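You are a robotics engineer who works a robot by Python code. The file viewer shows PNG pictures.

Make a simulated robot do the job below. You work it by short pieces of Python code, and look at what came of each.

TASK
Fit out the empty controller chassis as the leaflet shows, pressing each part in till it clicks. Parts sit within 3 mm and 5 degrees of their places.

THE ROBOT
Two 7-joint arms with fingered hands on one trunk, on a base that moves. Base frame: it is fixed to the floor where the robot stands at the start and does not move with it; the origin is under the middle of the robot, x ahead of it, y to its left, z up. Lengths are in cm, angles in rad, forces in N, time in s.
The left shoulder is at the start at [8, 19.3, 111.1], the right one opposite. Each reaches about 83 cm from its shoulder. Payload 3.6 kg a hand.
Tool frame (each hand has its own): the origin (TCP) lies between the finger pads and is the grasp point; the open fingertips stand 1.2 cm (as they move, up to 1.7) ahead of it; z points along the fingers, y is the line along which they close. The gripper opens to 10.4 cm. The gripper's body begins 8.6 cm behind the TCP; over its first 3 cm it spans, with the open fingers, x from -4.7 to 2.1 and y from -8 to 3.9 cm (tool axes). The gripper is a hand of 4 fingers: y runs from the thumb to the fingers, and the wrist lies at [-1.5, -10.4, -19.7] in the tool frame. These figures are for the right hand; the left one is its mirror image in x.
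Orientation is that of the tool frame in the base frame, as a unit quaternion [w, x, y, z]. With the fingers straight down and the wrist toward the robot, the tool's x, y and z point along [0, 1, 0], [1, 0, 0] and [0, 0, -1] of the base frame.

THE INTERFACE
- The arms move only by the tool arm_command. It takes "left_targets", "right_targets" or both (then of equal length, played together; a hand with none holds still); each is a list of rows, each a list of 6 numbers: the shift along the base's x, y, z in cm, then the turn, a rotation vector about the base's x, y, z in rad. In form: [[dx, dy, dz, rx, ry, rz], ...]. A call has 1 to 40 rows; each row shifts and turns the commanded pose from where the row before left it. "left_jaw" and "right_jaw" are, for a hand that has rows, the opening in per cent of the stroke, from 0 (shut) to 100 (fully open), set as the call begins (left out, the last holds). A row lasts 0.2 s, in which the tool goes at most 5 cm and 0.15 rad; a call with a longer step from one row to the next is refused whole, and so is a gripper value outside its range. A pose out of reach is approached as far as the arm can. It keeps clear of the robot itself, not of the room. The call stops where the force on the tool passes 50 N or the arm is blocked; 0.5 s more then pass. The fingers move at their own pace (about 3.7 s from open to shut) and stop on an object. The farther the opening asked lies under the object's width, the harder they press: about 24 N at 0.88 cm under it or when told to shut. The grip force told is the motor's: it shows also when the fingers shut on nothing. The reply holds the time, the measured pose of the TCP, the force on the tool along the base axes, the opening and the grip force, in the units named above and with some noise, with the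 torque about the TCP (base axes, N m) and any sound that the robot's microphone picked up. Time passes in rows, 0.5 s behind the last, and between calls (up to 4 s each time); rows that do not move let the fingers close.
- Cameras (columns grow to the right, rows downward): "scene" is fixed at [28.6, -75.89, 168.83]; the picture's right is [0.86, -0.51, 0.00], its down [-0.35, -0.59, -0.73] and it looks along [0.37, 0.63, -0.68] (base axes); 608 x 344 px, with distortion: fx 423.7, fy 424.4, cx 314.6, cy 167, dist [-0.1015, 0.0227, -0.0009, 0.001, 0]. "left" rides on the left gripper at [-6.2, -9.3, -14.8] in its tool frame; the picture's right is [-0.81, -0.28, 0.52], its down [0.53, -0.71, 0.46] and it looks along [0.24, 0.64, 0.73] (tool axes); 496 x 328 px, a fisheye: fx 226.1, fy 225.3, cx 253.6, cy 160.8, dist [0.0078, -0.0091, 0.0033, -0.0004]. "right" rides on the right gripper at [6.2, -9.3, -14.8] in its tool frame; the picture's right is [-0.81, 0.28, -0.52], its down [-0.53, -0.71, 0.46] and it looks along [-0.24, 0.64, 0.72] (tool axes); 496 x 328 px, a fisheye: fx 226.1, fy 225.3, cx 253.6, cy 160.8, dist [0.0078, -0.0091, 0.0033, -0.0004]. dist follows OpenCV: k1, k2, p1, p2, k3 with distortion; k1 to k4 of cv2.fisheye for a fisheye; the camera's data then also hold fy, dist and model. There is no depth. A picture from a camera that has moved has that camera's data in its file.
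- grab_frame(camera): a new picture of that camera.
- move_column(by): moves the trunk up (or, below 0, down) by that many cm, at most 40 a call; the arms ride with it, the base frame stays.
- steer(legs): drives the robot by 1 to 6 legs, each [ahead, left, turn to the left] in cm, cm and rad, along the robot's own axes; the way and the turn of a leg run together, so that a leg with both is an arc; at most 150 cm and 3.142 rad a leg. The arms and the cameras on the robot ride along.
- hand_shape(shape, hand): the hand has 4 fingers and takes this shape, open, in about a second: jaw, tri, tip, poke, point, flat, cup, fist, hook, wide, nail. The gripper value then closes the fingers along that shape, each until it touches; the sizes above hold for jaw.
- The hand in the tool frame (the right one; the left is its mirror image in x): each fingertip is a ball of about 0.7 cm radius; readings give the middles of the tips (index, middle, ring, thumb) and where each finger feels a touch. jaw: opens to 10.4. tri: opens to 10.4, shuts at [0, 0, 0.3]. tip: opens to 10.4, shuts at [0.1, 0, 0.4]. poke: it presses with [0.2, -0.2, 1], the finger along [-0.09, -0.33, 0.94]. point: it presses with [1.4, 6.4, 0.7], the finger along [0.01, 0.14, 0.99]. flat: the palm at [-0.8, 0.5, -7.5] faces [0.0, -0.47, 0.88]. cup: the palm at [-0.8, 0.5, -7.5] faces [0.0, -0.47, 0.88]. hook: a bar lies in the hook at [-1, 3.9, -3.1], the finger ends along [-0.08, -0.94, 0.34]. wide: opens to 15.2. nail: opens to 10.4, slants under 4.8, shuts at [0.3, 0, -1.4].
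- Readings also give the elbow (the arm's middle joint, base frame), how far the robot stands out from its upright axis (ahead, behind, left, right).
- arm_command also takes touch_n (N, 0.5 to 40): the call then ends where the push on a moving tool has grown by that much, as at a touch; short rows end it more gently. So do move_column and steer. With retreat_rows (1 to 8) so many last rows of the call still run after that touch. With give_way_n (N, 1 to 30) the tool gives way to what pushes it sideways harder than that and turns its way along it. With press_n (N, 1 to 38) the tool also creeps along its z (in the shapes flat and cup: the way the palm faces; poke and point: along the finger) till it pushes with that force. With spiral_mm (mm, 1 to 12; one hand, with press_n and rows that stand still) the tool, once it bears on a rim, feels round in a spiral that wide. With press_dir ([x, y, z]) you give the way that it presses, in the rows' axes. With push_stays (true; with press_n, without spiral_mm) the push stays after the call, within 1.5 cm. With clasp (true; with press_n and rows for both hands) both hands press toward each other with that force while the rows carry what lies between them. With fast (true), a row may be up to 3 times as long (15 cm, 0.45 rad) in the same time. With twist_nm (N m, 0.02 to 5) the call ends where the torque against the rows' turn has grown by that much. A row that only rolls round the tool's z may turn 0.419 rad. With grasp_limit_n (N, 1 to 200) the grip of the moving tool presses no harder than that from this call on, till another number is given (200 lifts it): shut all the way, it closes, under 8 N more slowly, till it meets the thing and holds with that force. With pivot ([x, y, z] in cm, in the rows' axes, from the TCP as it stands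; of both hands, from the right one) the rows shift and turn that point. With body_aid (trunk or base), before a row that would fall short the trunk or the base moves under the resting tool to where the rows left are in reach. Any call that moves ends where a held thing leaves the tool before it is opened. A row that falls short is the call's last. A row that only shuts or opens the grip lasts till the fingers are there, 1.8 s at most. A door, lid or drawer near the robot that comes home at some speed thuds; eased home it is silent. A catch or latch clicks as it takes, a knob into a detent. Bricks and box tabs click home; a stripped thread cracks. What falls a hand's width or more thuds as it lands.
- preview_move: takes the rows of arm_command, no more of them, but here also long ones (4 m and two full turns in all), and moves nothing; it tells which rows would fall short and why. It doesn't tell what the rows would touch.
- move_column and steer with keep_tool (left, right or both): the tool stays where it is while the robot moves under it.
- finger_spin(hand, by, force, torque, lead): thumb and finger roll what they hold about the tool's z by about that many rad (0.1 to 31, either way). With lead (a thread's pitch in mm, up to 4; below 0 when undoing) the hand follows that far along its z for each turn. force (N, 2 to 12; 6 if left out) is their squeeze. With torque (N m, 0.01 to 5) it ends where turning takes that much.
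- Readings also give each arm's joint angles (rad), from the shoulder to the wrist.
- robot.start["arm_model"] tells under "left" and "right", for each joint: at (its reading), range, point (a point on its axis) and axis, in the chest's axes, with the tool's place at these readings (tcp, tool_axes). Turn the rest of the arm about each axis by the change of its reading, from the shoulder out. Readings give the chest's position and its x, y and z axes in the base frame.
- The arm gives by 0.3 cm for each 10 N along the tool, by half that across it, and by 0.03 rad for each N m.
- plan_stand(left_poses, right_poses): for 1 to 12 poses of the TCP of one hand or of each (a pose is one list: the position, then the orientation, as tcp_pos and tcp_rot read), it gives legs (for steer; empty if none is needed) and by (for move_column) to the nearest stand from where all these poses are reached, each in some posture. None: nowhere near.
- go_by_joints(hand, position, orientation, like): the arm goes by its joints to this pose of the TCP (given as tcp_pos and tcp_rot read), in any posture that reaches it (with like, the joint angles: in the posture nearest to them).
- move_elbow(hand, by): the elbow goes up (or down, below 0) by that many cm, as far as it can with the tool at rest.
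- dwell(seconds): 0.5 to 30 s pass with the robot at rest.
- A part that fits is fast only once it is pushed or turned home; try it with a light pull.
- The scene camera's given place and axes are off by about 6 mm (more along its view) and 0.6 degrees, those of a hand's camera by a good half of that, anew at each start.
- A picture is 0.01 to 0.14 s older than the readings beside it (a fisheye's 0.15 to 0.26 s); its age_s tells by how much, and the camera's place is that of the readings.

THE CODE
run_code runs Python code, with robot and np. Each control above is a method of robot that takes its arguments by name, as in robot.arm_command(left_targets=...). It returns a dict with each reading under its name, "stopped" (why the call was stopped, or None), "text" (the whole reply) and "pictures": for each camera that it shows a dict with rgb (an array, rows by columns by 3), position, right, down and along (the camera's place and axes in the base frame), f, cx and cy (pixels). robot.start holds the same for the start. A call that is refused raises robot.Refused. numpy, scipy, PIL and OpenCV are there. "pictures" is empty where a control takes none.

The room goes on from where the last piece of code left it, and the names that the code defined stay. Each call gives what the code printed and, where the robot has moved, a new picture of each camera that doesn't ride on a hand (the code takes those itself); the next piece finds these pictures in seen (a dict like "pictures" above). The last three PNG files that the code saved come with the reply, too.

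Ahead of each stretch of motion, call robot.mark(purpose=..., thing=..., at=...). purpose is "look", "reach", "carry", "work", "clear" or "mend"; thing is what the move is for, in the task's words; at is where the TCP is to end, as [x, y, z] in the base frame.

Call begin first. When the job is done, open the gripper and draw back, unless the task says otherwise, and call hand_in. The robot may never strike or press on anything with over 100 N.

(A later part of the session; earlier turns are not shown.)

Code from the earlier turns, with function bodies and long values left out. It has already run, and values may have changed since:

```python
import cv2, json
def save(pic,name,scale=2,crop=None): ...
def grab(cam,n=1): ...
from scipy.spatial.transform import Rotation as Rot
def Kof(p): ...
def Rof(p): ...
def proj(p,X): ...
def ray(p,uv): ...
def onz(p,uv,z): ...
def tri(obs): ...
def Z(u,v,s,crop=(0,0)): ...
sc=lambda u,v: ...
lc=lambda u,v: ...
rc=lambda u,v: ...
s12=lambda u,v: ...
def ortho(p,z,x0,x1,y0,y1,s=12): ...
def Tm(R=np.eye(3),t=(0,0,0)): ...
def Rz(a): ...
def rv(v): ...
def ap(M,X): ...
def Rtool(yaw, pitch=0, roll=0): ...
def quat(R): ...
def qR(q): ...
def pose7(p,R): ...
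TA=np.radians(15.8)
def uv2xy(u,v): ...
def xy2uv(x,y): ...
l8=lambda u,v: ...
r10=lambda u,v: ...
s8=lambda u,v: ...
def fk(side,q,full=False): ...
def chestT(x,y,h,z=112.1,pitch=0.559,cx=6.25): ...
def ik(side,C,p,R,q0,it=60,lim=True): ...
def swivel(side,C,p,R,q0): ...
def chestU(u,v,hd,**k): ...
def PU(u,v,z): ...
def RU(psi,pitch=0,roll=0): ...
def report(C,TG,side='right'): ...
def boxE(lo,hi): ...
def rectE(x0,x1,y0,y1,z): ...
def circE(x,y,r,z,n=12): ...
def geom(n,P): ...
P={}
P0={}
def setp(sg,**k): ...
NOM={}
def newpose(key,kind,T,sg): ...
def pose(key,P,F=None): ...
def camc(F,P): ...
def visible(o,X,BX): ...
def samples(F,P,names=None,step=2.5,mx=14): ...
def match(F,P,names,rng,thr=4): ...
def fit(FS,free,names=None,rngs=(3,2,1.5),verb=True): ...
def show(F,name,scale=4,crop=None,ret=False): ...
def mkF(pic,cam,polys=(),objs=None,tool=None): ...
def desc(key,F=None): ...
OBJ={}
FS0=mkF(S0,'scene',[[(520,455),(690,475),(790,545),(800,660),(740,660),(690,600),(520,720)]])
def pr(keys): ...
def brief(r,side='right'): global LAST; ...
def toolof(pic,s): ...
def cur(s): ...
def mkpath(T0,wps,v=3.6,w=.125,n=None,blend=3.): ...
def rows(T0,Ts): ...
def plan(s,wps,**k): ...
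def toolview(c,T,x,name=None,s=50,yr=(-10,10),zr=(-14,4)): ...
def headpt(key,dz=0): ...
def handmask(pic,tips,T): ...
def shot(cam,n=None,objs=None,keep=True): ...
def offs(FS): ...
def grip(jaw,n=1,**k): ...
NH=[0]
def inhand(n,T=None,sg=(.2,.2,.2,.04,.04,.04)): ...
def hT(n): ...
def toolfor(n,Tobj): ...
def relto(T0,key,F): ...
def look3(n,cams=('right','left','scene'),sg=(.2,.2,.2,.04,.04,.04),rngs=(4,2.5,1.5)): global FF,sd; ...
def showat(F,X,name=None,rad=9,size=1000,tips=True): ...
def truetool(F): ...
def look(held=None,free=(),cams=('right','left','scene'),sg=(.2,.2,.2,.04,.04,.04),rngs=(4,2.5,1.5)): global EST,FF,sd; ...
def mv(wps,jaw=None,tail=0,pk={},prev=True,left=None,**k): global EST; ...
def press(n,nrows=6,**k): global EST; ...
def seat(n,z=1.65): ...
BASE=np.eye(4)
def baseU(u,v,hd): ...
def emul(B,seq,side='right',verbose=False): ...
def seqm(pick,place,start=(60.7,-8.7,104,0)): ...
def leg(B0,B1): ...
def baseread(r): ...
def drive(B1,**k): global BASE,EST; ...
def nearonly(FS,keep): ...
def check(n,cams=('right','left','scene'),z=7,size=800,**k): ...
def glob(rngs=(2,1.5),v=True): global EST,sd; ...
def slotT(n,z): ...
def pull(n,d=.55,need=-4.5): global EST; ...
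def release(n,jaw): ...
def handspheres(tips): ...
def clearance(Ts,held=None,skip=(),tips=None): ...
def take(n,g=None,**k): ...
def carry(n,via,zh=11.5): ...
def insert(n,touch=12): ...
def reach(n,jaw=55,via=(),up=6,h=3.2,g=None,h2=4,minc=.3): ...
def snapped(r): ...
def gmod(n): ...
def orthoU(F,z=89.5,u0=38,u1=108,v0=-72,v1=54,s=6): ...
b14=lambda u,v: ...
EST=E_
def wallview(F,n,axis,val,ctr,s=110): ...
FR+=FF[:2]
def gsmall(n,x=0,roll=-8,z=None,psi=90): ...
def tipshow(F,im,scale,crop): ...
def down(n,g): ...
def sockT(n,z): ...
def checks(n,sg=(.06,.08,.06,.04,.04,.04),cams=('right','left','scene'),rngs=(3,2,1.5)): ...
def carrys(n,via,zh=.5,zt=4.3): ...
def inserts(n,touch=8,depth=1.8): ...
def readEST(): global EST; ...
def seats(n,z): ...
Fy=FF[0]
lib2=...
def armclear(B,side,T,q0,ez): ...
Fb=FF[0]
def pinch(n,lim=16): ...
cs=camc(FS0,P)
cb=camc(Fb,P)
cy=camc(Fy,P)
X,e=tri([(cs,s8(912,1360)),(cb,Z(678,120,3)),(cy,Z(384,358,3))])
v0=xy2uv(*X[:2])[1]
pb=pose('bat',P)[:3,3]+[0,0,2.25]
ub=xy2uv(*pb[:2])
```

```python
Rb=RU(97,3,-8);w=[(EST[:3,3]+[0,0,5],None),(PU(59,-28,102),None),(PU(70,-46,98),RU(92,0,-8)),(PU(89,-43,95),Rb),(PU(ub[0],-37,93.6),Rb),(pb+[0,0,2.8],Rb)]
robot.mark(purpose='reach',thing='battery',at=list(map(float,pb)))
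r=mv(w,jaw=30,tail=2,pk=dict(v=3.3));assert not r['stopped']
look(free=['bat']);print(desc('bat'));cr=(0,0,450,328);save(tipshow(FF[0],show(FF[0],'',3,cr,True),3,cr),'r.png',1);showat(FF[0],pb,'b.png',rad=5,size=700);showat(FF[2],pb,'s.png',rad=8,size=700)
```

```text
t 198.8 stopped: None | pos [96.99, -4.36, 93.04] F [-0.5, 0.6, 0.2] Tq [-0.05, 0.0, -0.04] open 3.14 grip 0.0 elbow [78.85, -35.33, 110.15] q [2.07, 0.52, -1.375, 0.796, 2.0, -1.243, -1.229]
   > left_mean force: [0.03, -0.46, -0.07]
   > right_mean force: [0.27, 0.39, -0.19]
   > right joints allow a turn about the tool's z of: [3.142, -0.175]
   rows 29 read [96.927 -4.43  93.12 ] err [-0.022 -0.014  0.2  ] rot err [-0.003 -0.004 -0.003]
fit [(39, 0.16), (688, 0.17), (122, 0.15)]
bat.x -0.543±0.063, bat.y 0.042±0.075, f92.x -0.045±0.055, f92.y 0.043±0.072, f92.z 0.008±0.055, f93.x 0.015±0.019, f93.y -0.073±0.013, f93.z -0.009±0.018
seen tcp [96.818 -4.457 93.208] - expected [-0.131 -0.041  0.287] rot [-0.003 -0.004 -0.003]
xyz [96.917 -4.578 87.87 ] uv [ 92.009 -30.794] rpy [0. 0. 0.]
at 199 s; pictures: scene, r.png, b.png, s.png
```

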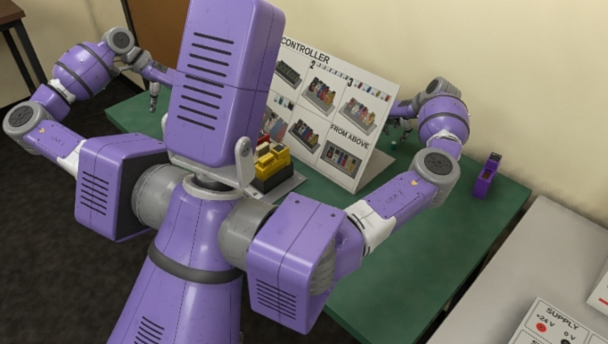

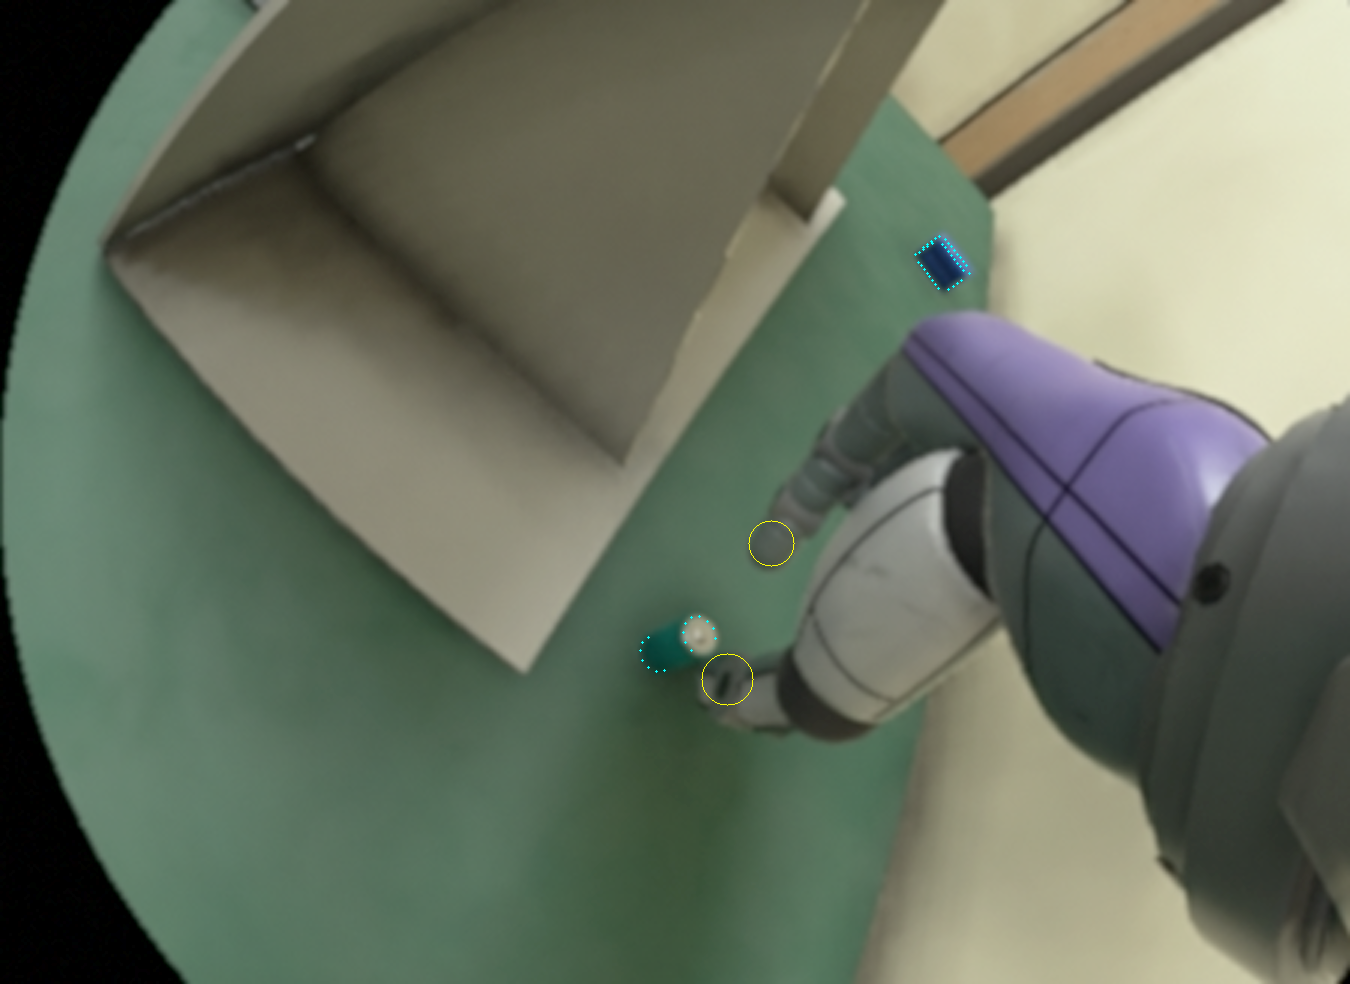

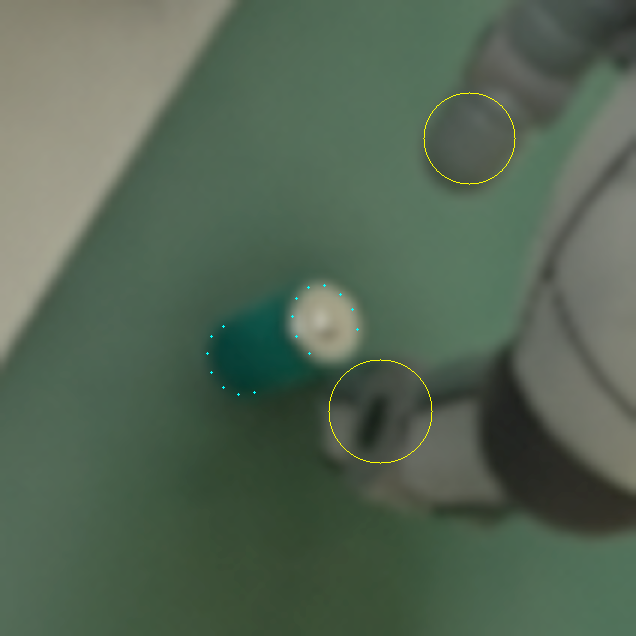

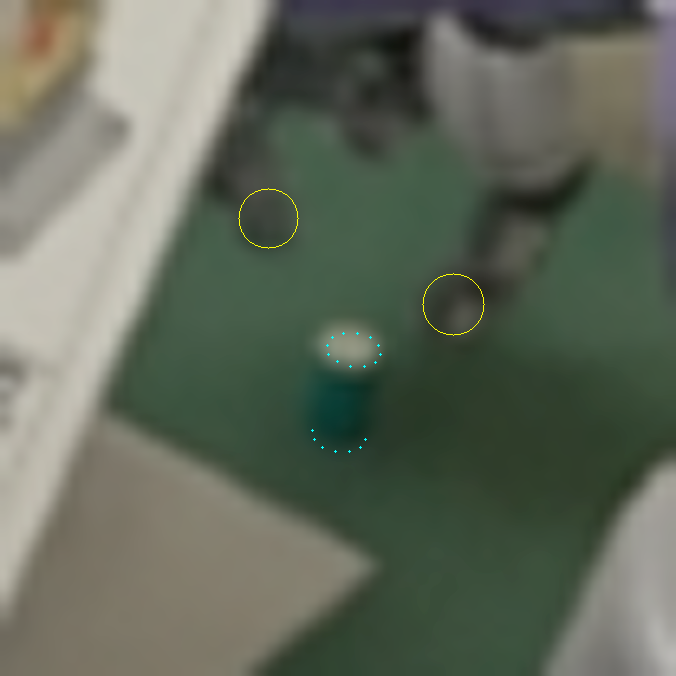

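```python
Fbat=FF[0]
P0['f92.z']=-.12;P0['f92.x']=.06;P0['f92.y']=.07
FS=[FR[0],FR[14],FR[20],FF[0],FF[2],Fb,FR[15]]
sd=fit(FS,['bat','br','bth','bp','f92'],names=['bat','bp'],rngs=(2,1.5));pr(['br','bth','f92']);print(desc('bat'),desc('bp'));EST=truetool(FF[0]);print(EST[:3,3])
pb=pose('bat',P)[:3,3]+[0,0,2.22]
down('bat',(pb-Rb@[.04,-.06,0],Rb));print(desc('bat'),LAST['right_fingertips'])
print('axis at contact height, tool frame',ap(np.linalg.inv(EST),pose('bat',P)[:3,3]+[0,0,1.87]))
showat(FF[0],pb,'b.png',rad=4,size=800);showat(FF[2],pb,'s.png',rad=6,size=800)
```

```text
fit [(19, 0.06), (19, 0.12), (19, 0.18), (40, 0.13), (19, 0.05), (14, 0.17), (4, 0.02)]
br 0.598±0.017, bth 2.530±0.066, f92.x 0.025±0.037, f92.y 0.195±0.052, f92.z -0.049±0.056
xyz [96.948 -4.457 87.87 ] uv [ 92.072 -30.685] rpy [0. 0. 0.] xyz [90.016 38.407 87.87 ] uv [97.072 12.446] rpy [0.    0.    6.343]
[96.889 -4.306 93.151]
corr [ 0.073 -0.081 -3.052]
t 200.8 stopped: None | pos [97.04, -4.47, 90.06] F [0.9, -0.9, -0.5] Tq [0.01, -0.01, -0.02] open 3.14 grip 0.1 elbow [78.95, -34.95, 108.46] q [2.011, 0.511, -1.356, 0.77, 1.997, -1.222, -1.281]
   > right joints allow a turn about the tool's z of: [3.142, -0.175]
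   rows 7 read [96.958 -4.499 90.104] err [-0.004 -0.113  0.005] rot err [0.004 0.002 0.004]
fit [(36, 0.14), (689, 0.16), (124, 0.13)]
bat.x -0.596±0.063, bat.y 0.065±0.077, f94.x -0.012±0.054, f94.y 0.029±0.071, f94.z 0.033±0.052, f95.x 0.027±0.019, f95.y -0.075±0.012, f95.z 0.004±0.018
seen tcp [96.863 -4.499 90.182] - expected [-0.099 -0.113  0.083] rot [0.004 0.002 0.004]
grasp point in tool [-0.122  0.061  0.104]
xyz [96.864 -4.555 87.87 ] uv [ 91.964 -30.757] rpy [0. 0. 0.] [[0.09, 2.37, 0.41], [-0.92, -0.39, -4.7], [-2.48, -0.69, -5.6], [0.04, -2.33, 0.32]]
axis at contact height, tool frame [ 0.081 -0.076  0.431]
at 201 s; pictures: scene, b.png, s.png
```

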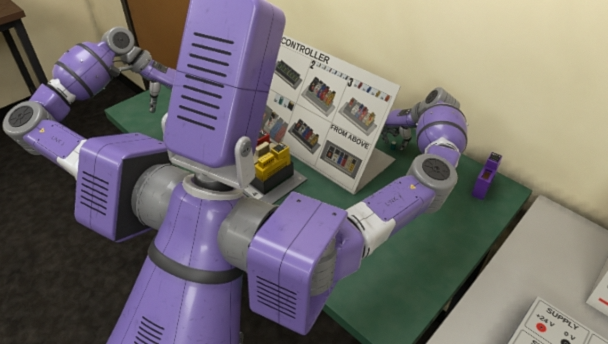

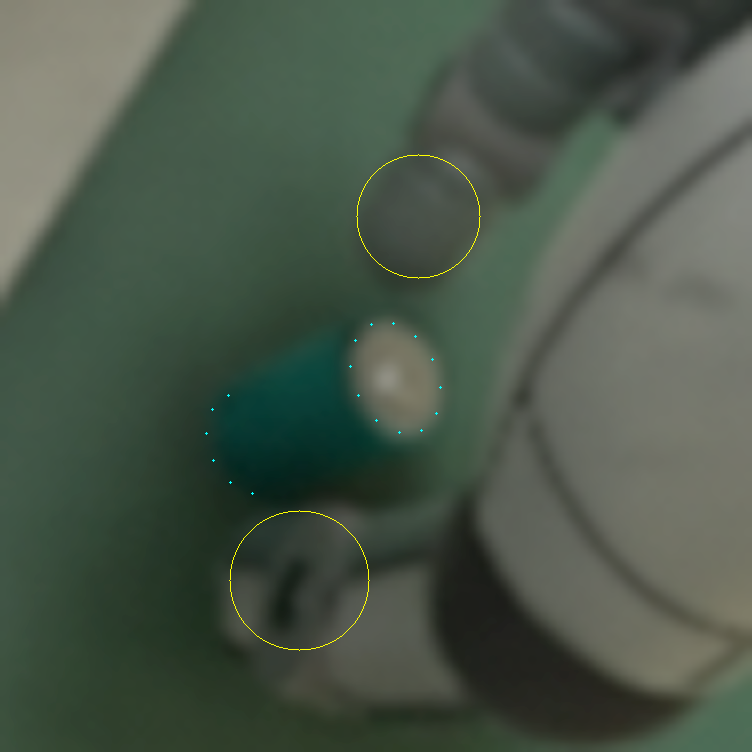

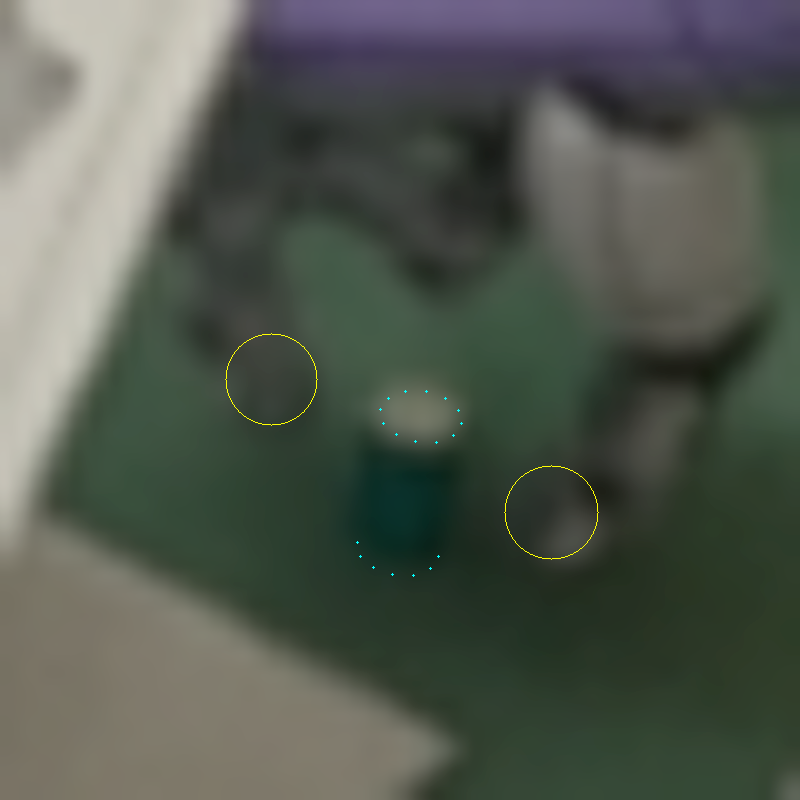

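```python
pinch('bat',12)
print(LAST['right_opening'])
assert LAST['right_opening']>.4
robot.mark(purpose='carry',thing='battery',at=list(map(float,sockT('bat',1.2)[:3,3])))
r=mv([(EST[:3,3]+[0,0,1.5],None)],pk=dict(v=1.2),tail=2);print(r['right_fingertips'])
key=look('bat',sg=(.15,.15,.08,.12,.12,0),cams=('right','scene'));print(desc(key,FF[0]))
showat(FF[0],EST[:3,3]-[0,0,1],'b.png',rad=4,size=800);showat(FF[1],EST[:3,3],'s.png',rad=6,size=800)
```

```text
t 202.5 stopped: None | pos [97.04, -4.47, 90.06] F [0.4, 0.0, 0.3] Tq [-0.03, -0.01, -0.03] open 0.97 grip 11.8 elbow [78.95, -34.95, 108.46] q [2.011, 0.511, -1.356, 0.77, 1.997, -1.222, -1.281]
   > left_mean force: [-0.06, 0.09, 0.29]
   > right_mean force: [-0.01, 0.01, 0.03]
   > right_touch: [[0.19, 0.47, 0.38], -, -, [0.03, -0.91, 0.29]]
   > right joints allow a turn about the tool's z of: [3.142, -0.175]
   tips [[0.3, 0.9, 0.4], [-0.85, -0.38, -5.23], [-2.52, -0.71, -6.15], [0.01, -1.44, 0.34]]
fit [(35, 0.1)]
h44.x 0.018±0.046, h44.y -0.071±0.075, h44.z -0.007±0.047, h44.a -0.003±0.027, h44.b 0.022±0.020, h44.c 0.000±0.030, f96.x 0.017±0.058, f96.y -0.005±0.078, f96.z -0.023±0.052
seen tcp [96.888 -4.524 90.124] - expected [ 0.025 -0.024 -0.058] rot [-0.  0.  0.]
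rel xyz [ 0.042 -0.096 -0.064] rpy [-0.159  1.249  0.015]
0.97
t 203.9 stopped: None | pos [96.95, -4.47, 91.69] F [0.8, 0.6, 0.6] Tq [0.01, 0.02, 0.0] open 0.99 grip 12.4 elbow [79.05, -35.11, 109.39] q [2.035, 0.515, -1.347, 0.777, 1.991, -1.243, -1.26]
   > left_mean force: [0.36, 0.14, 0.05]
   > right_mean force: [-0.51, -0.01, -0.08]
   > right_touch: [[0.15, 0.55, 0.33], -, -, [0.19, -0.9, 0.29]]
   > right joints allow a turn about the tool's z of: [3.142, -0.175]
   rows 6 read [96.965 -4.472 91.676] err [0.077 0.052 0.052] rot err [-0.002 -0.001 -0.001]
[[0.2, 0.9, 0.41], [-0.89, -0.26, -5.74], [-2.51, -0.53, -6.5], [0.1, -1.42, 0.24]]
fit [(35, 0.13), (113, 0.16)]
h45.x -0.158±0.051, h45.y 0.044±0.090, h45.z -0.011±0.072, h45.a 0.052±0.038, h45.b 0.053±0.022, f97.x -0.052±0.061, f97.y 0.011±0.076, f97.z 0.027±0.056
seen tcp [96.928 -4.462 91.689] - expected [0.041 0.062 0.065] rot [-0.002 -0.001 -0.001]
xyz [96.792 -4.55  89.363] uv [ 91.896 -30.733] rpy [2.667 4.226 0.028]
at 204 s; pictures: scene, right.png, b.png, s.png
```

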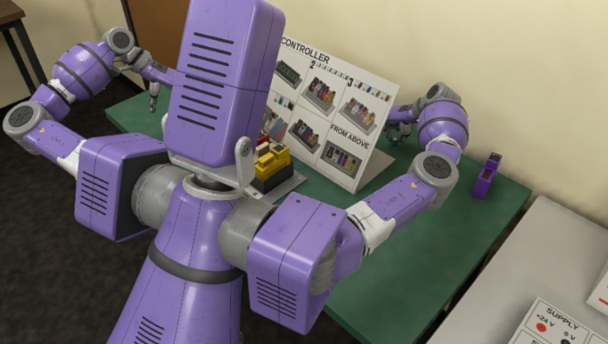

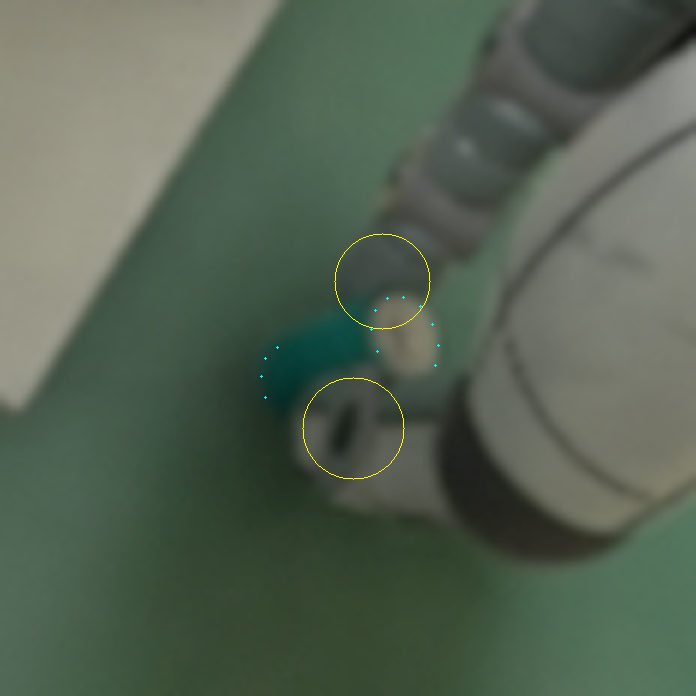

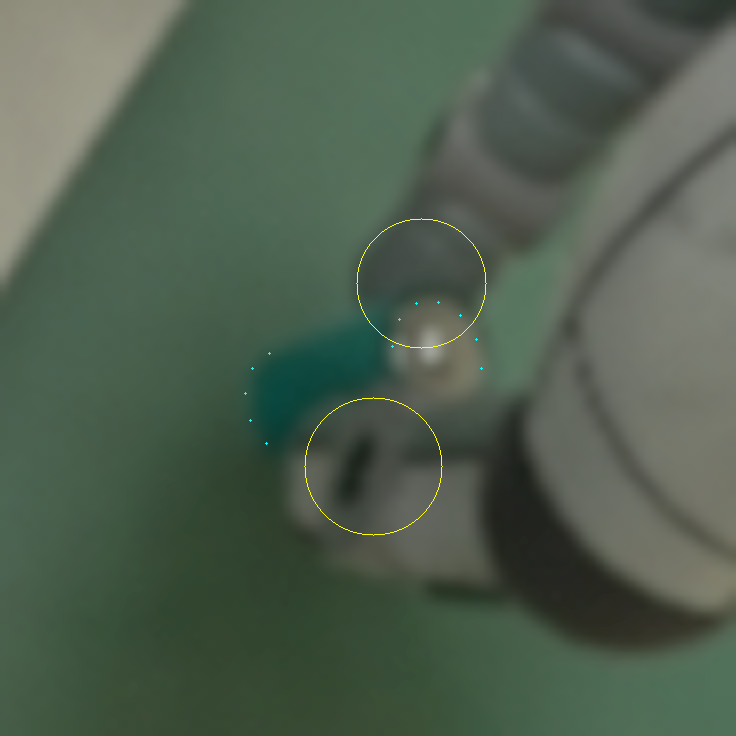

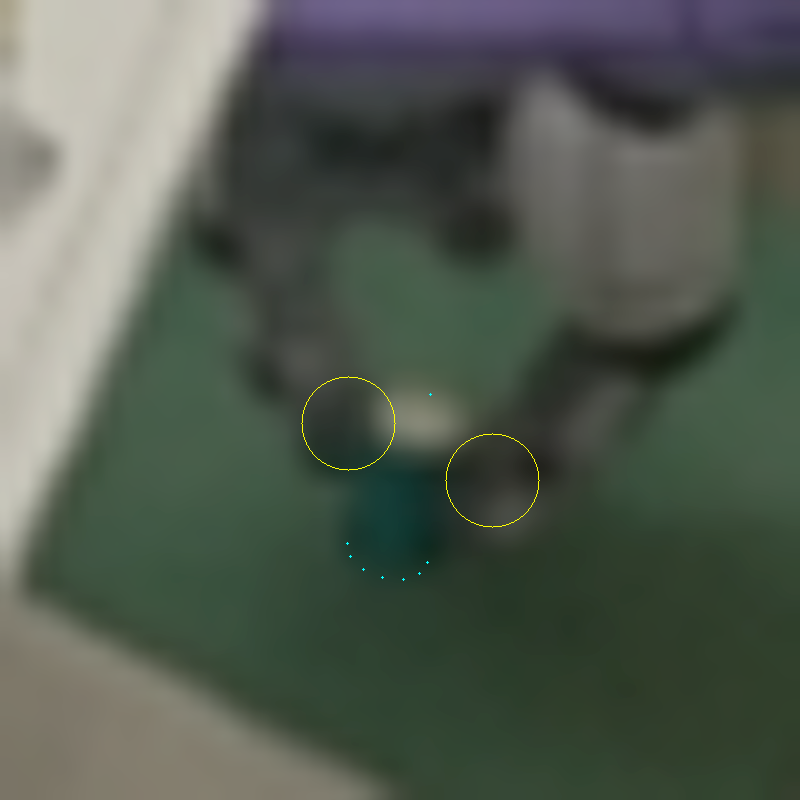

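```python
print('side wall',[xy2uv(*X[:2]) for X in onz(cs,[(110,66),(73,84)],0)])
def lrel(B): T=B@np.linalg.inv(BASE)@cur('left');return (*xy2uv(*T[:2,3]),T[2,3],np.degrees(np.arctan2(T[1,1],T[0,1])-TA))
for st in[(17,25,-25),(19,20,-20),(16,21,-28),(20,17,-15),(13,20,-25)]:
    B=baseU(*st);print(st,'L sh',xy2uv(*ap(B,[8,19.3,0])[:2]),'R sh',xy2uv(*ap(B,[8,-19.3,0])[:2]),np.array(lrel(B)))
    for rl in(28,40):
        bt=(96.7,12.5,90.1,-99,2,rl);T=Tm(RU(*bt[3:]),PU(*bt[:3]))
        s=[lrel(B),(92,24,96,-99,2,rl),(96.7,12.5,94,-99,2,rl),bt,(92,24,96,-99,2,rl),(66,22,102,-92,2,rl),(55.5,10,103,-89.4,2,rl),(55.5,-4.9,103,-89.4,2,rl),(55.5,-4.9,97.4,-89.4,2,rl)]
        print('  L',rl,emul(B,s,'left')[:200],armclear(B,'left',T,[2,.6,-1.4,.9,1.9,-1.1,-1.1],108))
    s=[(52,-22,104,90,3,-8),(54.4,-.5,102,90,3,-8),(54.4,-.5,97,90,3,-8),(54.4,-.5,102,90,3,-8),(50,-28,102,50,3,-8),(48.6,-43.4,95,16,3,-8),(48.6,-43.4,90.4,16,3,-8),(50,-28,102,50,3,-8),(57.1,-.5,102,90,3,-8),(57.1,-.5,97.5,90,3,-8)]
    print('  R',emul(B,s)[:200])
```

```text
side wall [array([108.4  , 249.761]), array([ 75.031, 244.873])]
(17, 25, -25) L sh [32.407 39.111] R sh [16.094  4.127] [ 70.594  43.08  102.025 -85.148]
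  L 28 OK ({'leaf': 12.0, 'pur': 75.6}, 'dist 60.1', 'margin 0.32', array([ 1.97,  0.33, -0.92,  0.36,  1.59, -1.08, -1.64]))
  L 40 left hand would fall short: row 7, 8 (row 7: joint 4 at its end (1 is at the shoulder); short by 16.1 cm and 0.052 rad; another posture of the arm reaches the last pose; with body_aid the robot looks  ({'leaf': 11.7, 'pur': 76.3}, 'dist 56.7', 'margin 0.86', array([ 2.02,  0.61, -1.54,  0.89,  1.97, -0.63, -1.49]))
  R OK
(19, 20, -20) L sh [33.119 35.4  ] R sh [19.917 -0.872] [ 70.814  42.682 102.025 -80.148]
  L 28 left hand would fall short: row 7 (row 7: joint 4 at its end (1 is at the shoulder); short by 10.1 cm and 0.017 rad; another posture of the arm reaches the last pose; with body_aid the robot looks for ({'leaf': 12.0, 'pur': 75.6}, 'dist 58.6', 'margin 0.63', array([ 2.01,  0.48, -1.37,  0.67,  1.97, -0.96, -1.55]))
  L 40 left hand would fall short: row 6, 7, 8, 9 (row 6: joint 4 at its end (1 is at the shoulder); short by 1.5 cm and 0.0 rad; another posture of the arm reaches the last pose; with body_aid the robot loo ({'leaf': 11.7, 'pur': 76.3}, 'dist 55.2', 'margin 0.90', array([ 2.02,  0.65, -1.55,  1.02,  1.96, -0.62, -1.48]))
  R OK
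(16, 21, -28) L sh [32.124 34.285] R sh [14.003  0.203] [ 70.467  36.25  102.025 -88.148]
  L 28 left hand would fall short: row 7 (row 7: joint 4 at its end (1 is at the shoulder); short by 8.8 cm and 0.017 rad; another posture of the arm reaches the last pose; with body_aid the robot looks for  ({'leaf': 12.0, 'pur': 75.6}, 'dist 59.4', 'margin 0.51', array([ 1.99,  0.58, -1.27,  0.54,  1.94, -1.02, -1.63]))
  L 40 left hand would fall short: row 6, 7, 8, 9 (row 6: joint 4 at its end (1 is at the shoulder); short by 0.5 cm and 0.0 rad; another posture of the arm reaches the last pose; with body_aid the robot loo ({'leaf': 11.7, 'pur': 76.3}, 'dist 56.0', 'margin 0.84', array([ 2.  ,  0.78, -1.51,  0.96,  2.02, -0.65, -1.57]))
  R OK
(20, 17, -15) L sh [32.723 33.572] R sh [22.732 -3.713] [ 69.64   44.112 102.025 -75.148]
  L 28 left hand would fall short: row 7, 8 (row 7: joint 4 at its end (1 is at the shoulder); short by 10.4 cm and 0.017 rad; another posture of the arm reaches the last pose; with body_aid the robot looks  ({'leaf': 12.0, 'pur': 75.6}, 'dist 58.7', 'margin 0.62', array([ 2.01,  0.42, -1.37,  0.66,  1.98, -0.99, -1.58]))
  L 40 left hand would fall short: row 6, 7, 8, 9 (row 6: joint 4 at its end (1 is at the shoulder); short by 1.2 cm and 0.0 rad; another posture of the arm reaches the last pose; with body_aid the robot loo ({'leaf': 11.7, 'pur': 76.3}, 'dist 55.3', 'margin 0.87', array([ 2.02,  0.6 , -1.53,  1.02,  1.99, -0.65, -1.53]))
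  R OK
(13, 20, -25) L sh [28.407 34.111] R sh [12.094 -0.873] [ 66.594  38.08  102.025 -85.148]
  L 28 left hand would fall short: row 3, 4, 5 (row 3: the arm is stretched; short by 5.6 cm and 0.0 rad; another posture of the arm reaches the last pose; with body_aid the robot looks for a place from whic None
  L 40 left hand would fall short: row 7, 8 (row 7: joint 4 at its end (1 is at the shoulder); short by 10.1 cm and 0.017 rad; another posture of the arm reaches the last pose; with body_aid the robot looks  ({'leaf': 11.7, 'pur': 76.3}, 'dist 59.6', 'margin 0.46', array([ 2.02,  0.52, -1.48,  0.5 ,  2.22, -0.8 , -1.87]))
  R OK
at 204 s; pictures: scene
```

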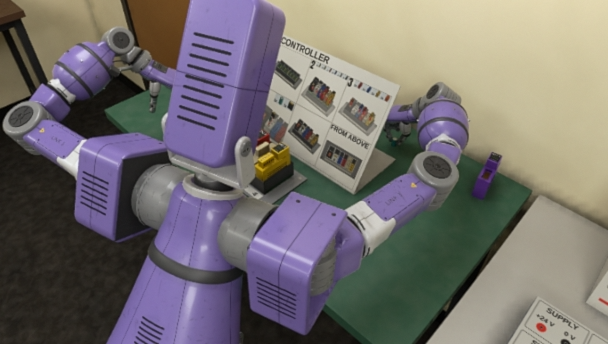

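```python
ST3=baseU(19.5,25.5,-23);rl=28
bt=(96.7,12.5,90.1,-99,2,rl)
s=[lrel(ST3),(92,24,96,-99,2,rl),(96.7,12.5,94,-99,2,rl),bt,(92,24,96,-99,2,rl),(70,20,101,-94,2,rl),(62,7,103,-90,2,rl),(55.5,-4.9,102,-89.4,2,rl),(55.5,-4.9,97.4,-89.4,2,rl)]
a=emul(ST3,s,'left')
s=[(52,-22,104,90,3,-8),(54.4,-.5,102,90,3,-8),(54.4,-.5,97,90,3,-8),(54.4,-.5,102,90,3,-8),(50,-28,102,50,3,-8),(48.6,-43.4,95,16,3,-8),(48.6,-43.4,90.4,16,3,-8),(50,-28,102,50,3,-8),(57.1,-.5,102,90,3,-8),(57.1,-.5,97.5,90,3,-8)]
b=emul(ST3,s);print(a,b);assert a==b=='OK'
Tw=Tm(RU(75,3,-8),PU(51,-21,103));Th=BASE@np.linalg.inv(ST3)@Tw;print(xy2uv(*Th[:2,3]),np.degrees(np.arctan2(Th[1,1],Th[0,1])-TA))
lg=leg(BASE,ST3);print(lg)
def arcB(f):
    th=lg[2]*f+1e-9;V=np.array([[np.sin(th),np.cos(th)-1],[1-np.cos(th),np.sin(th)]])/th;return BASE@Tm(Rz(th),[*(V@np.array(lg[:2])*f),0])
Ms=[arcB(f)@np.linalg.inv(BASE) for f in np.linspace(0,1,15)]
print('right on drive',clearance([M@Th for M in Ms],'bat'));TL=cur('left');print('left on drive',clearance([M@TL@np.diag([-1,1,1,1]) for M in Ms],tips=np.array(LAST['left_fingertips'])*[-1,1,1]))
w=[(EST[:3,3]+[0,0,1.5],None),(PU(90.5,-42,95),None),(Th[:3,3],Th[:3,:3])];Ts=mkpath(EST,w,v=3);print(clearance(Ts,'bat'))
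print(robot.preview_move(right_targets=rows(EST,Ts))['text'][:200]);print([armclear(BASE,'right',T,LAST['right_joint angles'],112)[0]['leaf'] for T in Ts[::2]])
```

```text
OK OK
[ 76.139 -50.399] 116.00766235972203
[-5.140820346311799, 62.64555470381151, -0.7157187267232968]
right on drive {'yp': (5.1, 14, 'held'), 'yel': (5.7, 14, 'held'), 'ch': (8.1, 14, 'held'), 'bei': (8.2, 14, 'held'), 'leaf': (9.6, 3, 25)}
left on drive {'op': (4.8, 0, 17), 'ps': (5.2, 0, 17), 'ch': (8.1, 0, 17), 'cpu': (9.0, 0, 17), 'blue': (13.3, 0, 17)}
{'leaf': (3.3, 0, 'held'), 'wall': (5.1,), 'pur': (11.0, 5, 7), 'ch': (26.8, 0, 22), 'card': (28.1, 12, 22)}
every row is in reach
right fingertips at the last pose, as now bent (base frame): [[86.3, -27.2, 102.5], [87.5, -28.2, 108.7], [88.8, -27.4, 109.6], [87.9, -28.9, 102.5]]
[4.1, 7.5, 12.2, 14.8, 17.5, 20.3, 21.3]
at 204 s; pictures: scene
```

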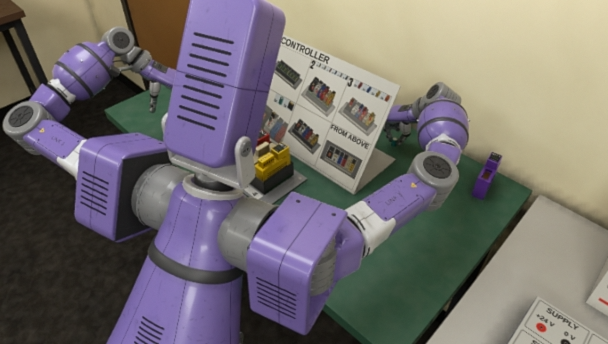

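```python
r=mv(w,pk=dict(v=3));assert not r['stopped'] and r['right_opening']>.7;print(r['right_fingertips'])
robot.mark(purpose='reach',thing='blue plug',at=list(map(float,PU(96.7,12.5,90.1))))
r=drive(ST3);print(r['right_fingertips']);assert not r['stopped']
r=brief(robot.hand_shape(shape='tip',hand='left'),'left');print(r['left_fingertips'],r['right_fingertips'],r['right_opening'])
key=look('bat',sg=(.1,.1,.05,.08,.08,0));print(desc(key,FF[0]))
show(FF[0],'r.png',3);show(FF[1],'l.png',3)
```

```text
t 206.9 stopped: None | pos [87.01, -27.78, 102.89] F [-0.9, 0.5, 0.5] Tq [0.01, -0.02, 0.05] open 1.01 grip 12.1 elbow [74.88, -56.96, 112.39] q [2.115, 1.236, -1.227, 1.555, 2.222, -1.611, -1.306]
   > right_touch: [[0.16, 0.46, 0.43], -, -, [0.16, -0.92, 0.24]]
   > right joints allow a turn about the tool's z of: [4.014, -1.92]
   rows 13 read [ 86.946 -27.787 102.855] err [-0.039 -0.023 -0.145] rot err [-0.003  0.001  0.   ]
[[0.2, 0.88, 0.34], [-0.87, -0.25, -5.93], [-2.53, -0.36, -6.48], [0.2, -1.42, 0.33]]
t 212.7 stopped: None | pos [54.81, -5.86, 102.82] F [0.2, 0.5, 0.7] Tq [-0.02, -0.02, -0.03] open 1.08 grip 12.2 elbow [26.43, -19.88, 112.27] q [2.117, 1.232, -1.227, 1.55, 2.222, -1.614, -1.304]
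   > right_touch: [[0.14, 0.47, 0.43], -, -, [0.19, -0.91, 0.24]]
base [11.63, 30.14, -0.123] [11.574 30.063] wanted [11.82  29.846] -0.12566370614359174 tcp uv [ 51.119 -20.541] left [56.93, 63.82, 101.87]
[[0.2, 0.88, 0.34], [-0.87, -0.25, -5.93], [-2.53, -0.36, -6.48], [0.18, -1.4, 0.19]]
t 213.6 stopped: None | pos [56.9, 63.81, 101.91] F [0.2, -0.7, 0.3] Tq [0.02, -0.03, 0.02] open 10.31 grip 0.0 elbow [26.78, 79.02, 113.3] q [1.604, 1.618, -0.75, 1.763, 2.147, -1.431, -0.845]
   > right_touch: [[0.23, 0.55, 0.42], -, -, [0.15, -0.9, 0.23]]
[[-0.01, 5.81, 0.32], [0.85, -0.48, -4.49], [2.42, -0.8, -4.87], [0.03, -5.85, 0.21]] [[0.2, 0.88, 0.34], [-0.87, -0.25, -5.93], [-2.53, -0.36, -6.48], [0.18, -1.4, 0.19]] 1.08
fit [(411, 0.14), (293, 0.14), (132, 0.16)]
h46.x -0.036±0.044, h46.y 0.021±0.060, h46.z 0.003±0.047, h46.a -0.010±0.031, h46.b 0.001±0.020, f98.x 0.039±0.013, f98.y -0.010±0.023, f98.z -0.120±0.025, f99.x -0.041±0.026, f99.y -0.037±0.065, f99.z -0.006±0.037
seen tcp [ 54.751  -5.875 102.832] - expected [-0.029 -0.029 -0.046] rot [ 0. -0.  0.]
xyz [ 54.56   -5.879 100.514] uv [ 50.898 -20.512] rpy [  1.876   4.414 -21.891]
at 214 s; pictures: scene, r.png, l.png
```

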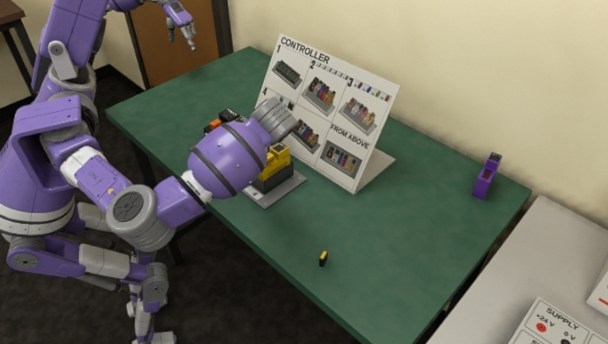

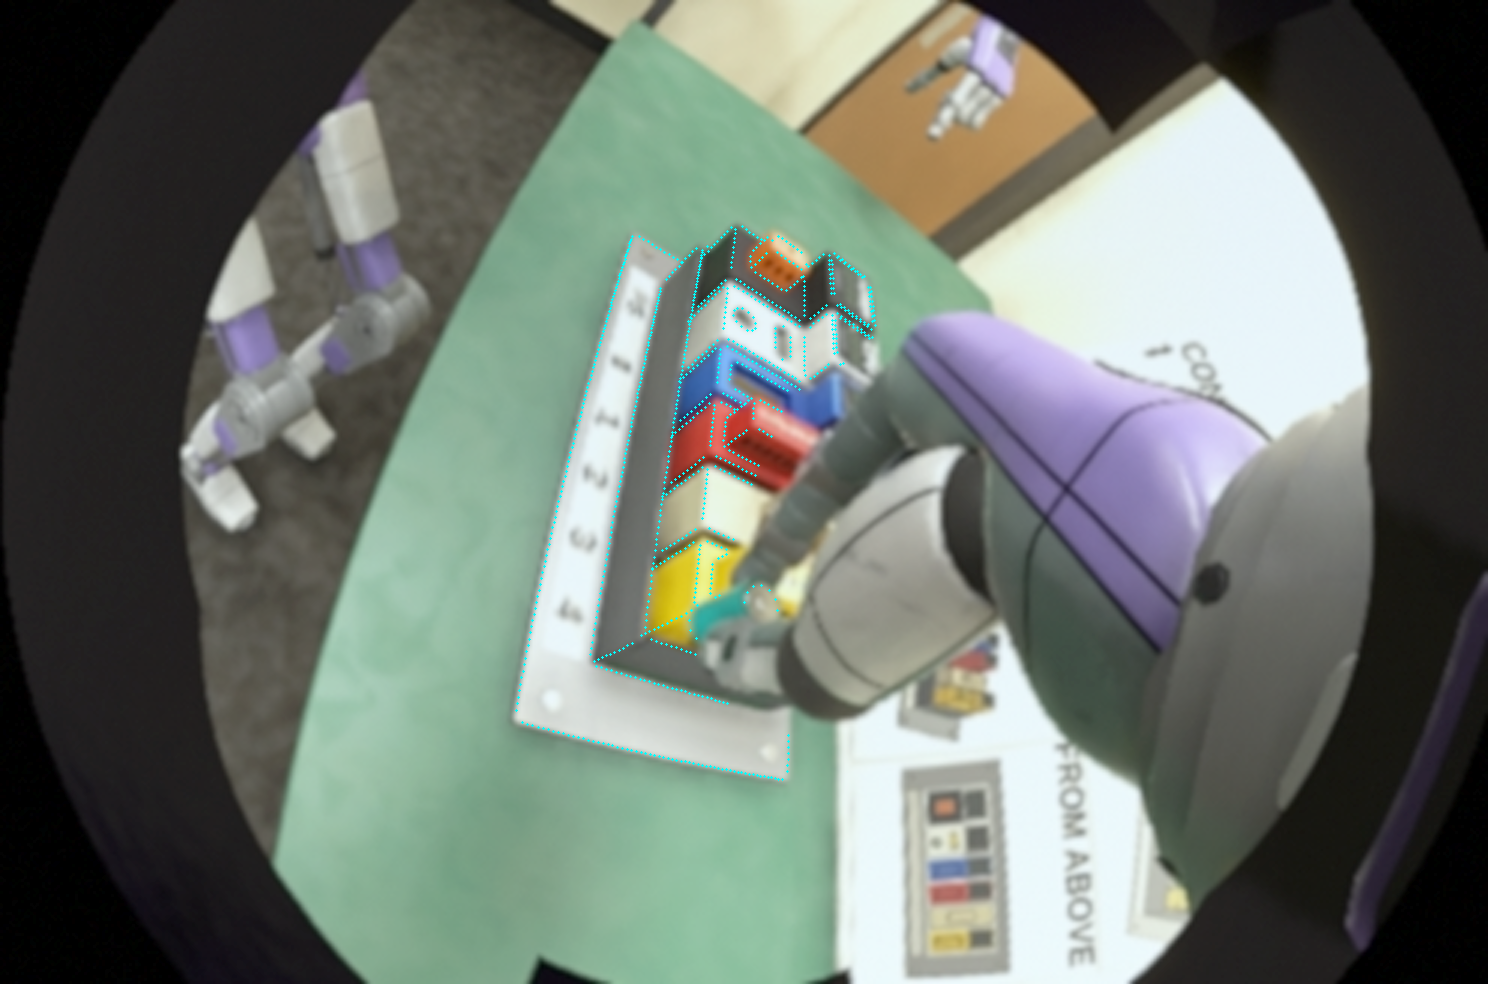

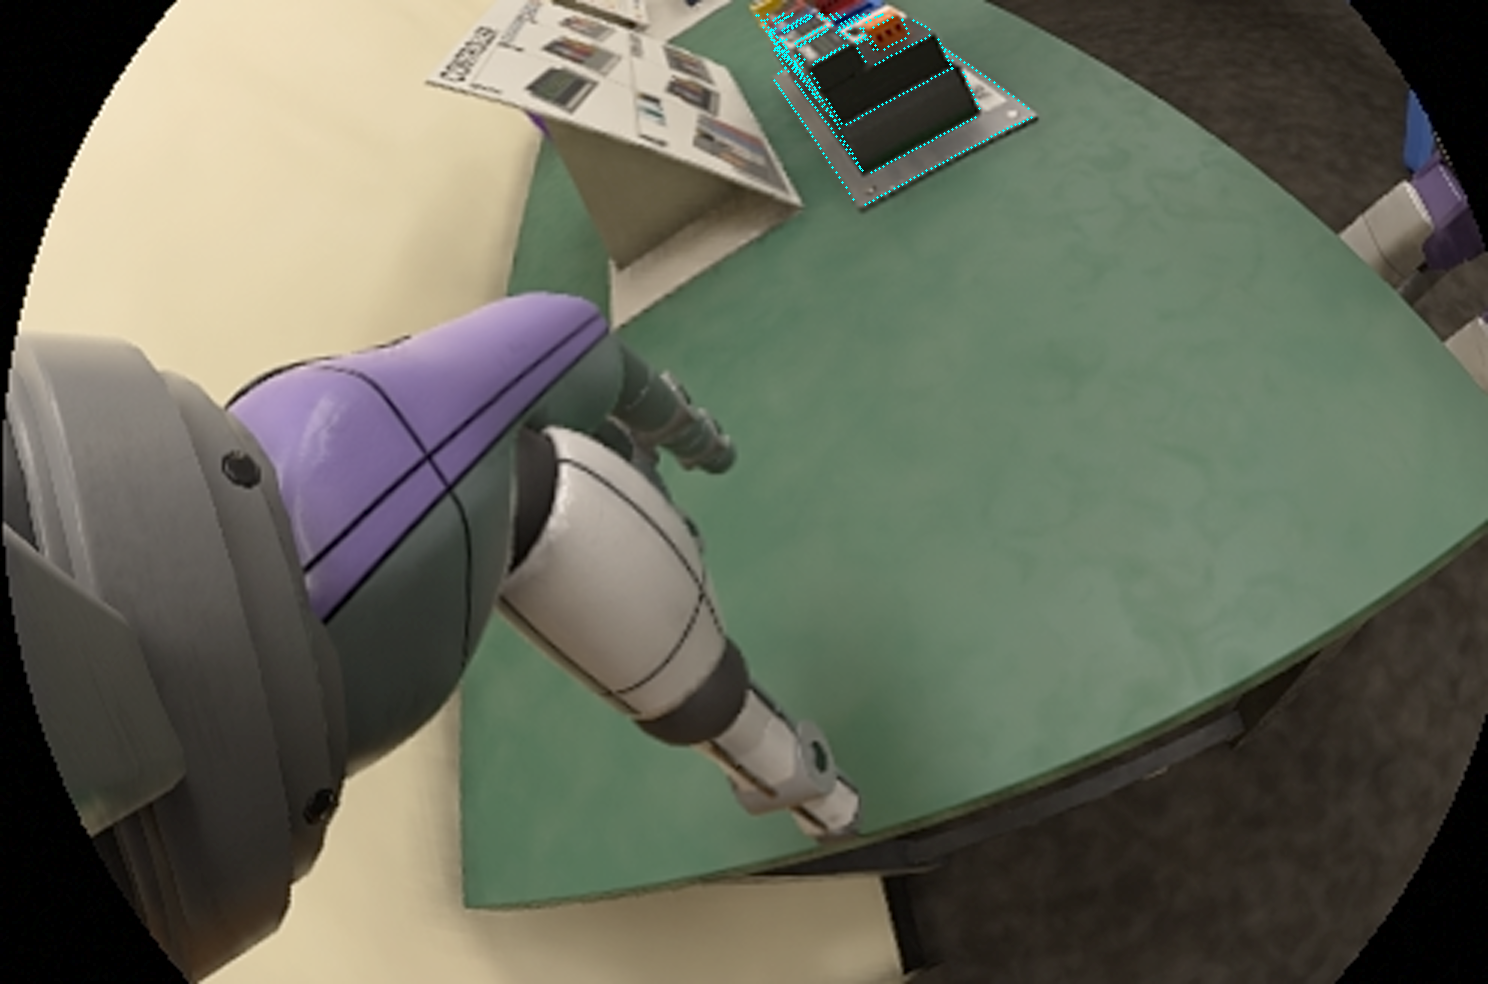

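```python
lib2=lib2.replace("    return pose(kind,P,F)@T","    if kind=='g':return Tm(t=[P[F['ltoff']+'.'+a] for a in 'xyz'] if F.get('ltoff') else (0,0,0))@F['ltool']@T\n    return pose(kind,P,F)@T").replace("NOM[F['objs'][n]][0]=='h' else","NOM[F['objs'][n]][0] in('h','g') else");exec(lib2)
MIR=np.diag([-1.,1,1,1])
def leftmask(F):
    c=camc(F,P);T=F['ltool'];tips=np.array(LAST['left_fingertips'],float)
    def circ(p,r):
        X=ap(T,p);u=proj(c,X)[0];rp=c['f']*r/np.linalg.norm(X-c['position'])+2;return [(u+rp*np.array([np.cos(a),np.sin(a)]))*3 for a in np.arange(0,6.28,.4)]
    def hull(pts): return cv2.convexHull(np.array(pts,np.float32)).reshape(-1,2)
    th=tips[3];ip=np.array([-0.2,min(th[1]*.62-1.6,-1.8),-1.6])
    if F['cam']=='left':
        base=[[(0,320),(150,340),(230,380),(540,280),(610,310),(700,520),(750,640),(740,720),(660,750),(490,620),(440,730),(350,790),(290,984),(0,984)],hull(circ(th,.8)+circ(ip,1)),hull(circ(ip,1)+[(740,650),(660,750)])]
        ix=hull(circ(tips[0],.75)+circ(tips[0]+[0,.6,-1.8],.85)+[(610,310),(720,400),(660,500)])
        F['mask2']=mkF(F['pic'],'left',base)['mask'];F['mask']=mkF(F['pic'],'left',base+[ix])['mask']
    else:
        F['mask']&=mkF(F['pic'],F['cam'],[hull(circ(th,.8)+circ([0,-3.3,-5],1.8)),hull(circ(tips[0],.75)+circ([0,3.3,-3],1)),hull(circ([1.8,1.5,-4],2.6)+circ([1.5,-3,-10],4))])['mask'];F.pop('mask2',None)
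def lookL(held=None,free=(),sg=(.06,.08,.06,.04,.04,.04),rngs=(4,2.5,1.5),cams=('left','right')):
    global sd,FF,ESTL
    ks=[]
    if held:NH[0]+=1;k='h%d'%NH[0];newpose(k,'g',gT(held),sg);OBJ[held]=k;ks=[k]
    objs={n:k for n,k in OBJ.items() if NOM[k][0]!='h'}
    FF=[shot(c,objs=objs,keep=False) for c in cams];TL=cur('left')
    for F in FF:F['ltool']=TL;F['ltoff']=FF[0]['off'];leftmask(F)
    ks+=[OBJ[n] for n in free];sd=fit(FF,ks+offs(FF),rngs=rngs);pr(ks+offs(FF))
    E=Tm(t=[P[FF[0]['off']+'.'+a] for a in'xyz'])@TL;print('seen tcp',E[:3,3],'- expected',E[:3,3]-ESTL[:3,3]);ESTL=E
    return ks[0] if ks else None
def gT(n): return pose(OBJ[n],P,dict(ltool=np.eye(4)))
def mvL(wps,jaw=None,tail=0,pk={},**k):
    global ESTL
    Ts=mkpath(ESTL,wps,**pk);rr=rows(ESTL,Ts)+[[0.]*6]*tail;a={'left_targets':rr}
    t=robot.preview_move(**a)['text']
    if not t.startswith('every row is in reach'):print(t);raise Exception('preview')
    if jaw is not None:a['left_jaw']=jaw
    r=brief(robot.arm_command(**a,**k),'left');T=cur('left');m=(T[:3,3]+r['left_tcp_pos'])/2
    print('   rows',len(rr),'read',m,'err',m-Ts[-1][:3,3],'rot err',Rot.from_matrix(T[:3,:3]@Ts[-1][:3,:3].T).as_rotvec(),'right opening',r['right_opening'])
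    ESTL=Ts[-1] if not r['stopped'] and np.linalg.norm(m-Ts[-1][:3,3])<.35 else Tm(T[:3,:3],m);return r
def clearL(Ts,**k):
    sv=dict(OBJ)
    for n in sv:
        if NOM[sv[n]][0]=='g':del OBJ[n]
    try:return clearance([T@MIR for T in Ts],tips=k.pop('tips',np.array(LAST['left_fingertips'])*[-1,1,1]),**k)
    finally:OBJ.update(sv)
ESTL=cur('left');ESTL[:3,3]=(ESTL[:3,3]+LAST['left_tcp_pos'])/2
def gbp():
    T=pose('bp',P);return ap(T,[-.35,0,P['ph']-.42]),T[:3,:3]@Rtool(-90,1.5,28)
p,R=gbp();w=[(PU(91,24,97),R),(p+[0,0,5],R),(p+[0,0,2.8],R)];Ts=mkpath(ESTL,w)
c=clearL(Ts,tips=[[0,3,.4],[-.9,-.4,-4.7],[-2.5,-.7,-5.5],[0,-3,.3]]);print(c,len(Ts));assert list(c.values())[0][0]>.8
r=mvL(w,jaw=34,tail=2,pk=dict(v=3.2));assert not r['stopped']
lookL(free=['bp'],cams=('left',),rngs=(6,4,2.5,1.5));print(desc('bp'));show(FF[0],'l.png',3);showat(FF[0],p,'b.png',rad=5,size=700,tips=False)
```

```text
{'bp': (2.2, 14, 20), 'wall': (5.1,), 'leaf': (8.2, 14, 21), 'ch': (26.1, 14, 3), 'ps': (26.6, 14, 3)} 15
t 217.5 stopped: None | pos [89.67, 38.43, 92.9] F [0.2, -0.7, 0.2] Tq [-0.02, 0.02, 0.01] open 3.33 grip 0.1 elbow [52.38, 53.24, 107.3] q [1.916, 0.353, -0.864, 0.614, 1.456, -1.115, -1.449]
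   > left_mean force: [0.1, -0.13, -0.14]
   > right_mean force: [-0.02, 0.05, 0.24]
   > right_touch: [[0.24, 0.53, 0.45], -, -, [0.19, -0.87, 0.27]]
   > left joints allow a turn about the tool's z of: [0.0, -2.793]
   rows 19 read [89.615 38.399 92.95 ] err [-0.052  0.03   0.03 ] rot err [-0.002 -0.002 -0.   ] right opening 1.08
fit [(118, 0.16)]
bp.x 0.328±0.066, bp.y -0.252±0.085, bp.c -0.208±0.010, f100.x -0.076±0.055, f100.y -0.022±0.075, f100.z 0.002±0.047
seen tcp [89.485 38.346 93.001] - expected [-0.183 -0.022  0.081]
xyz [90.096 38.327 87.87 ] uv [97.128 12.348] rpy [0.    0.    3.871]
at 218 s; pictures: scene, l.png, b.png
```

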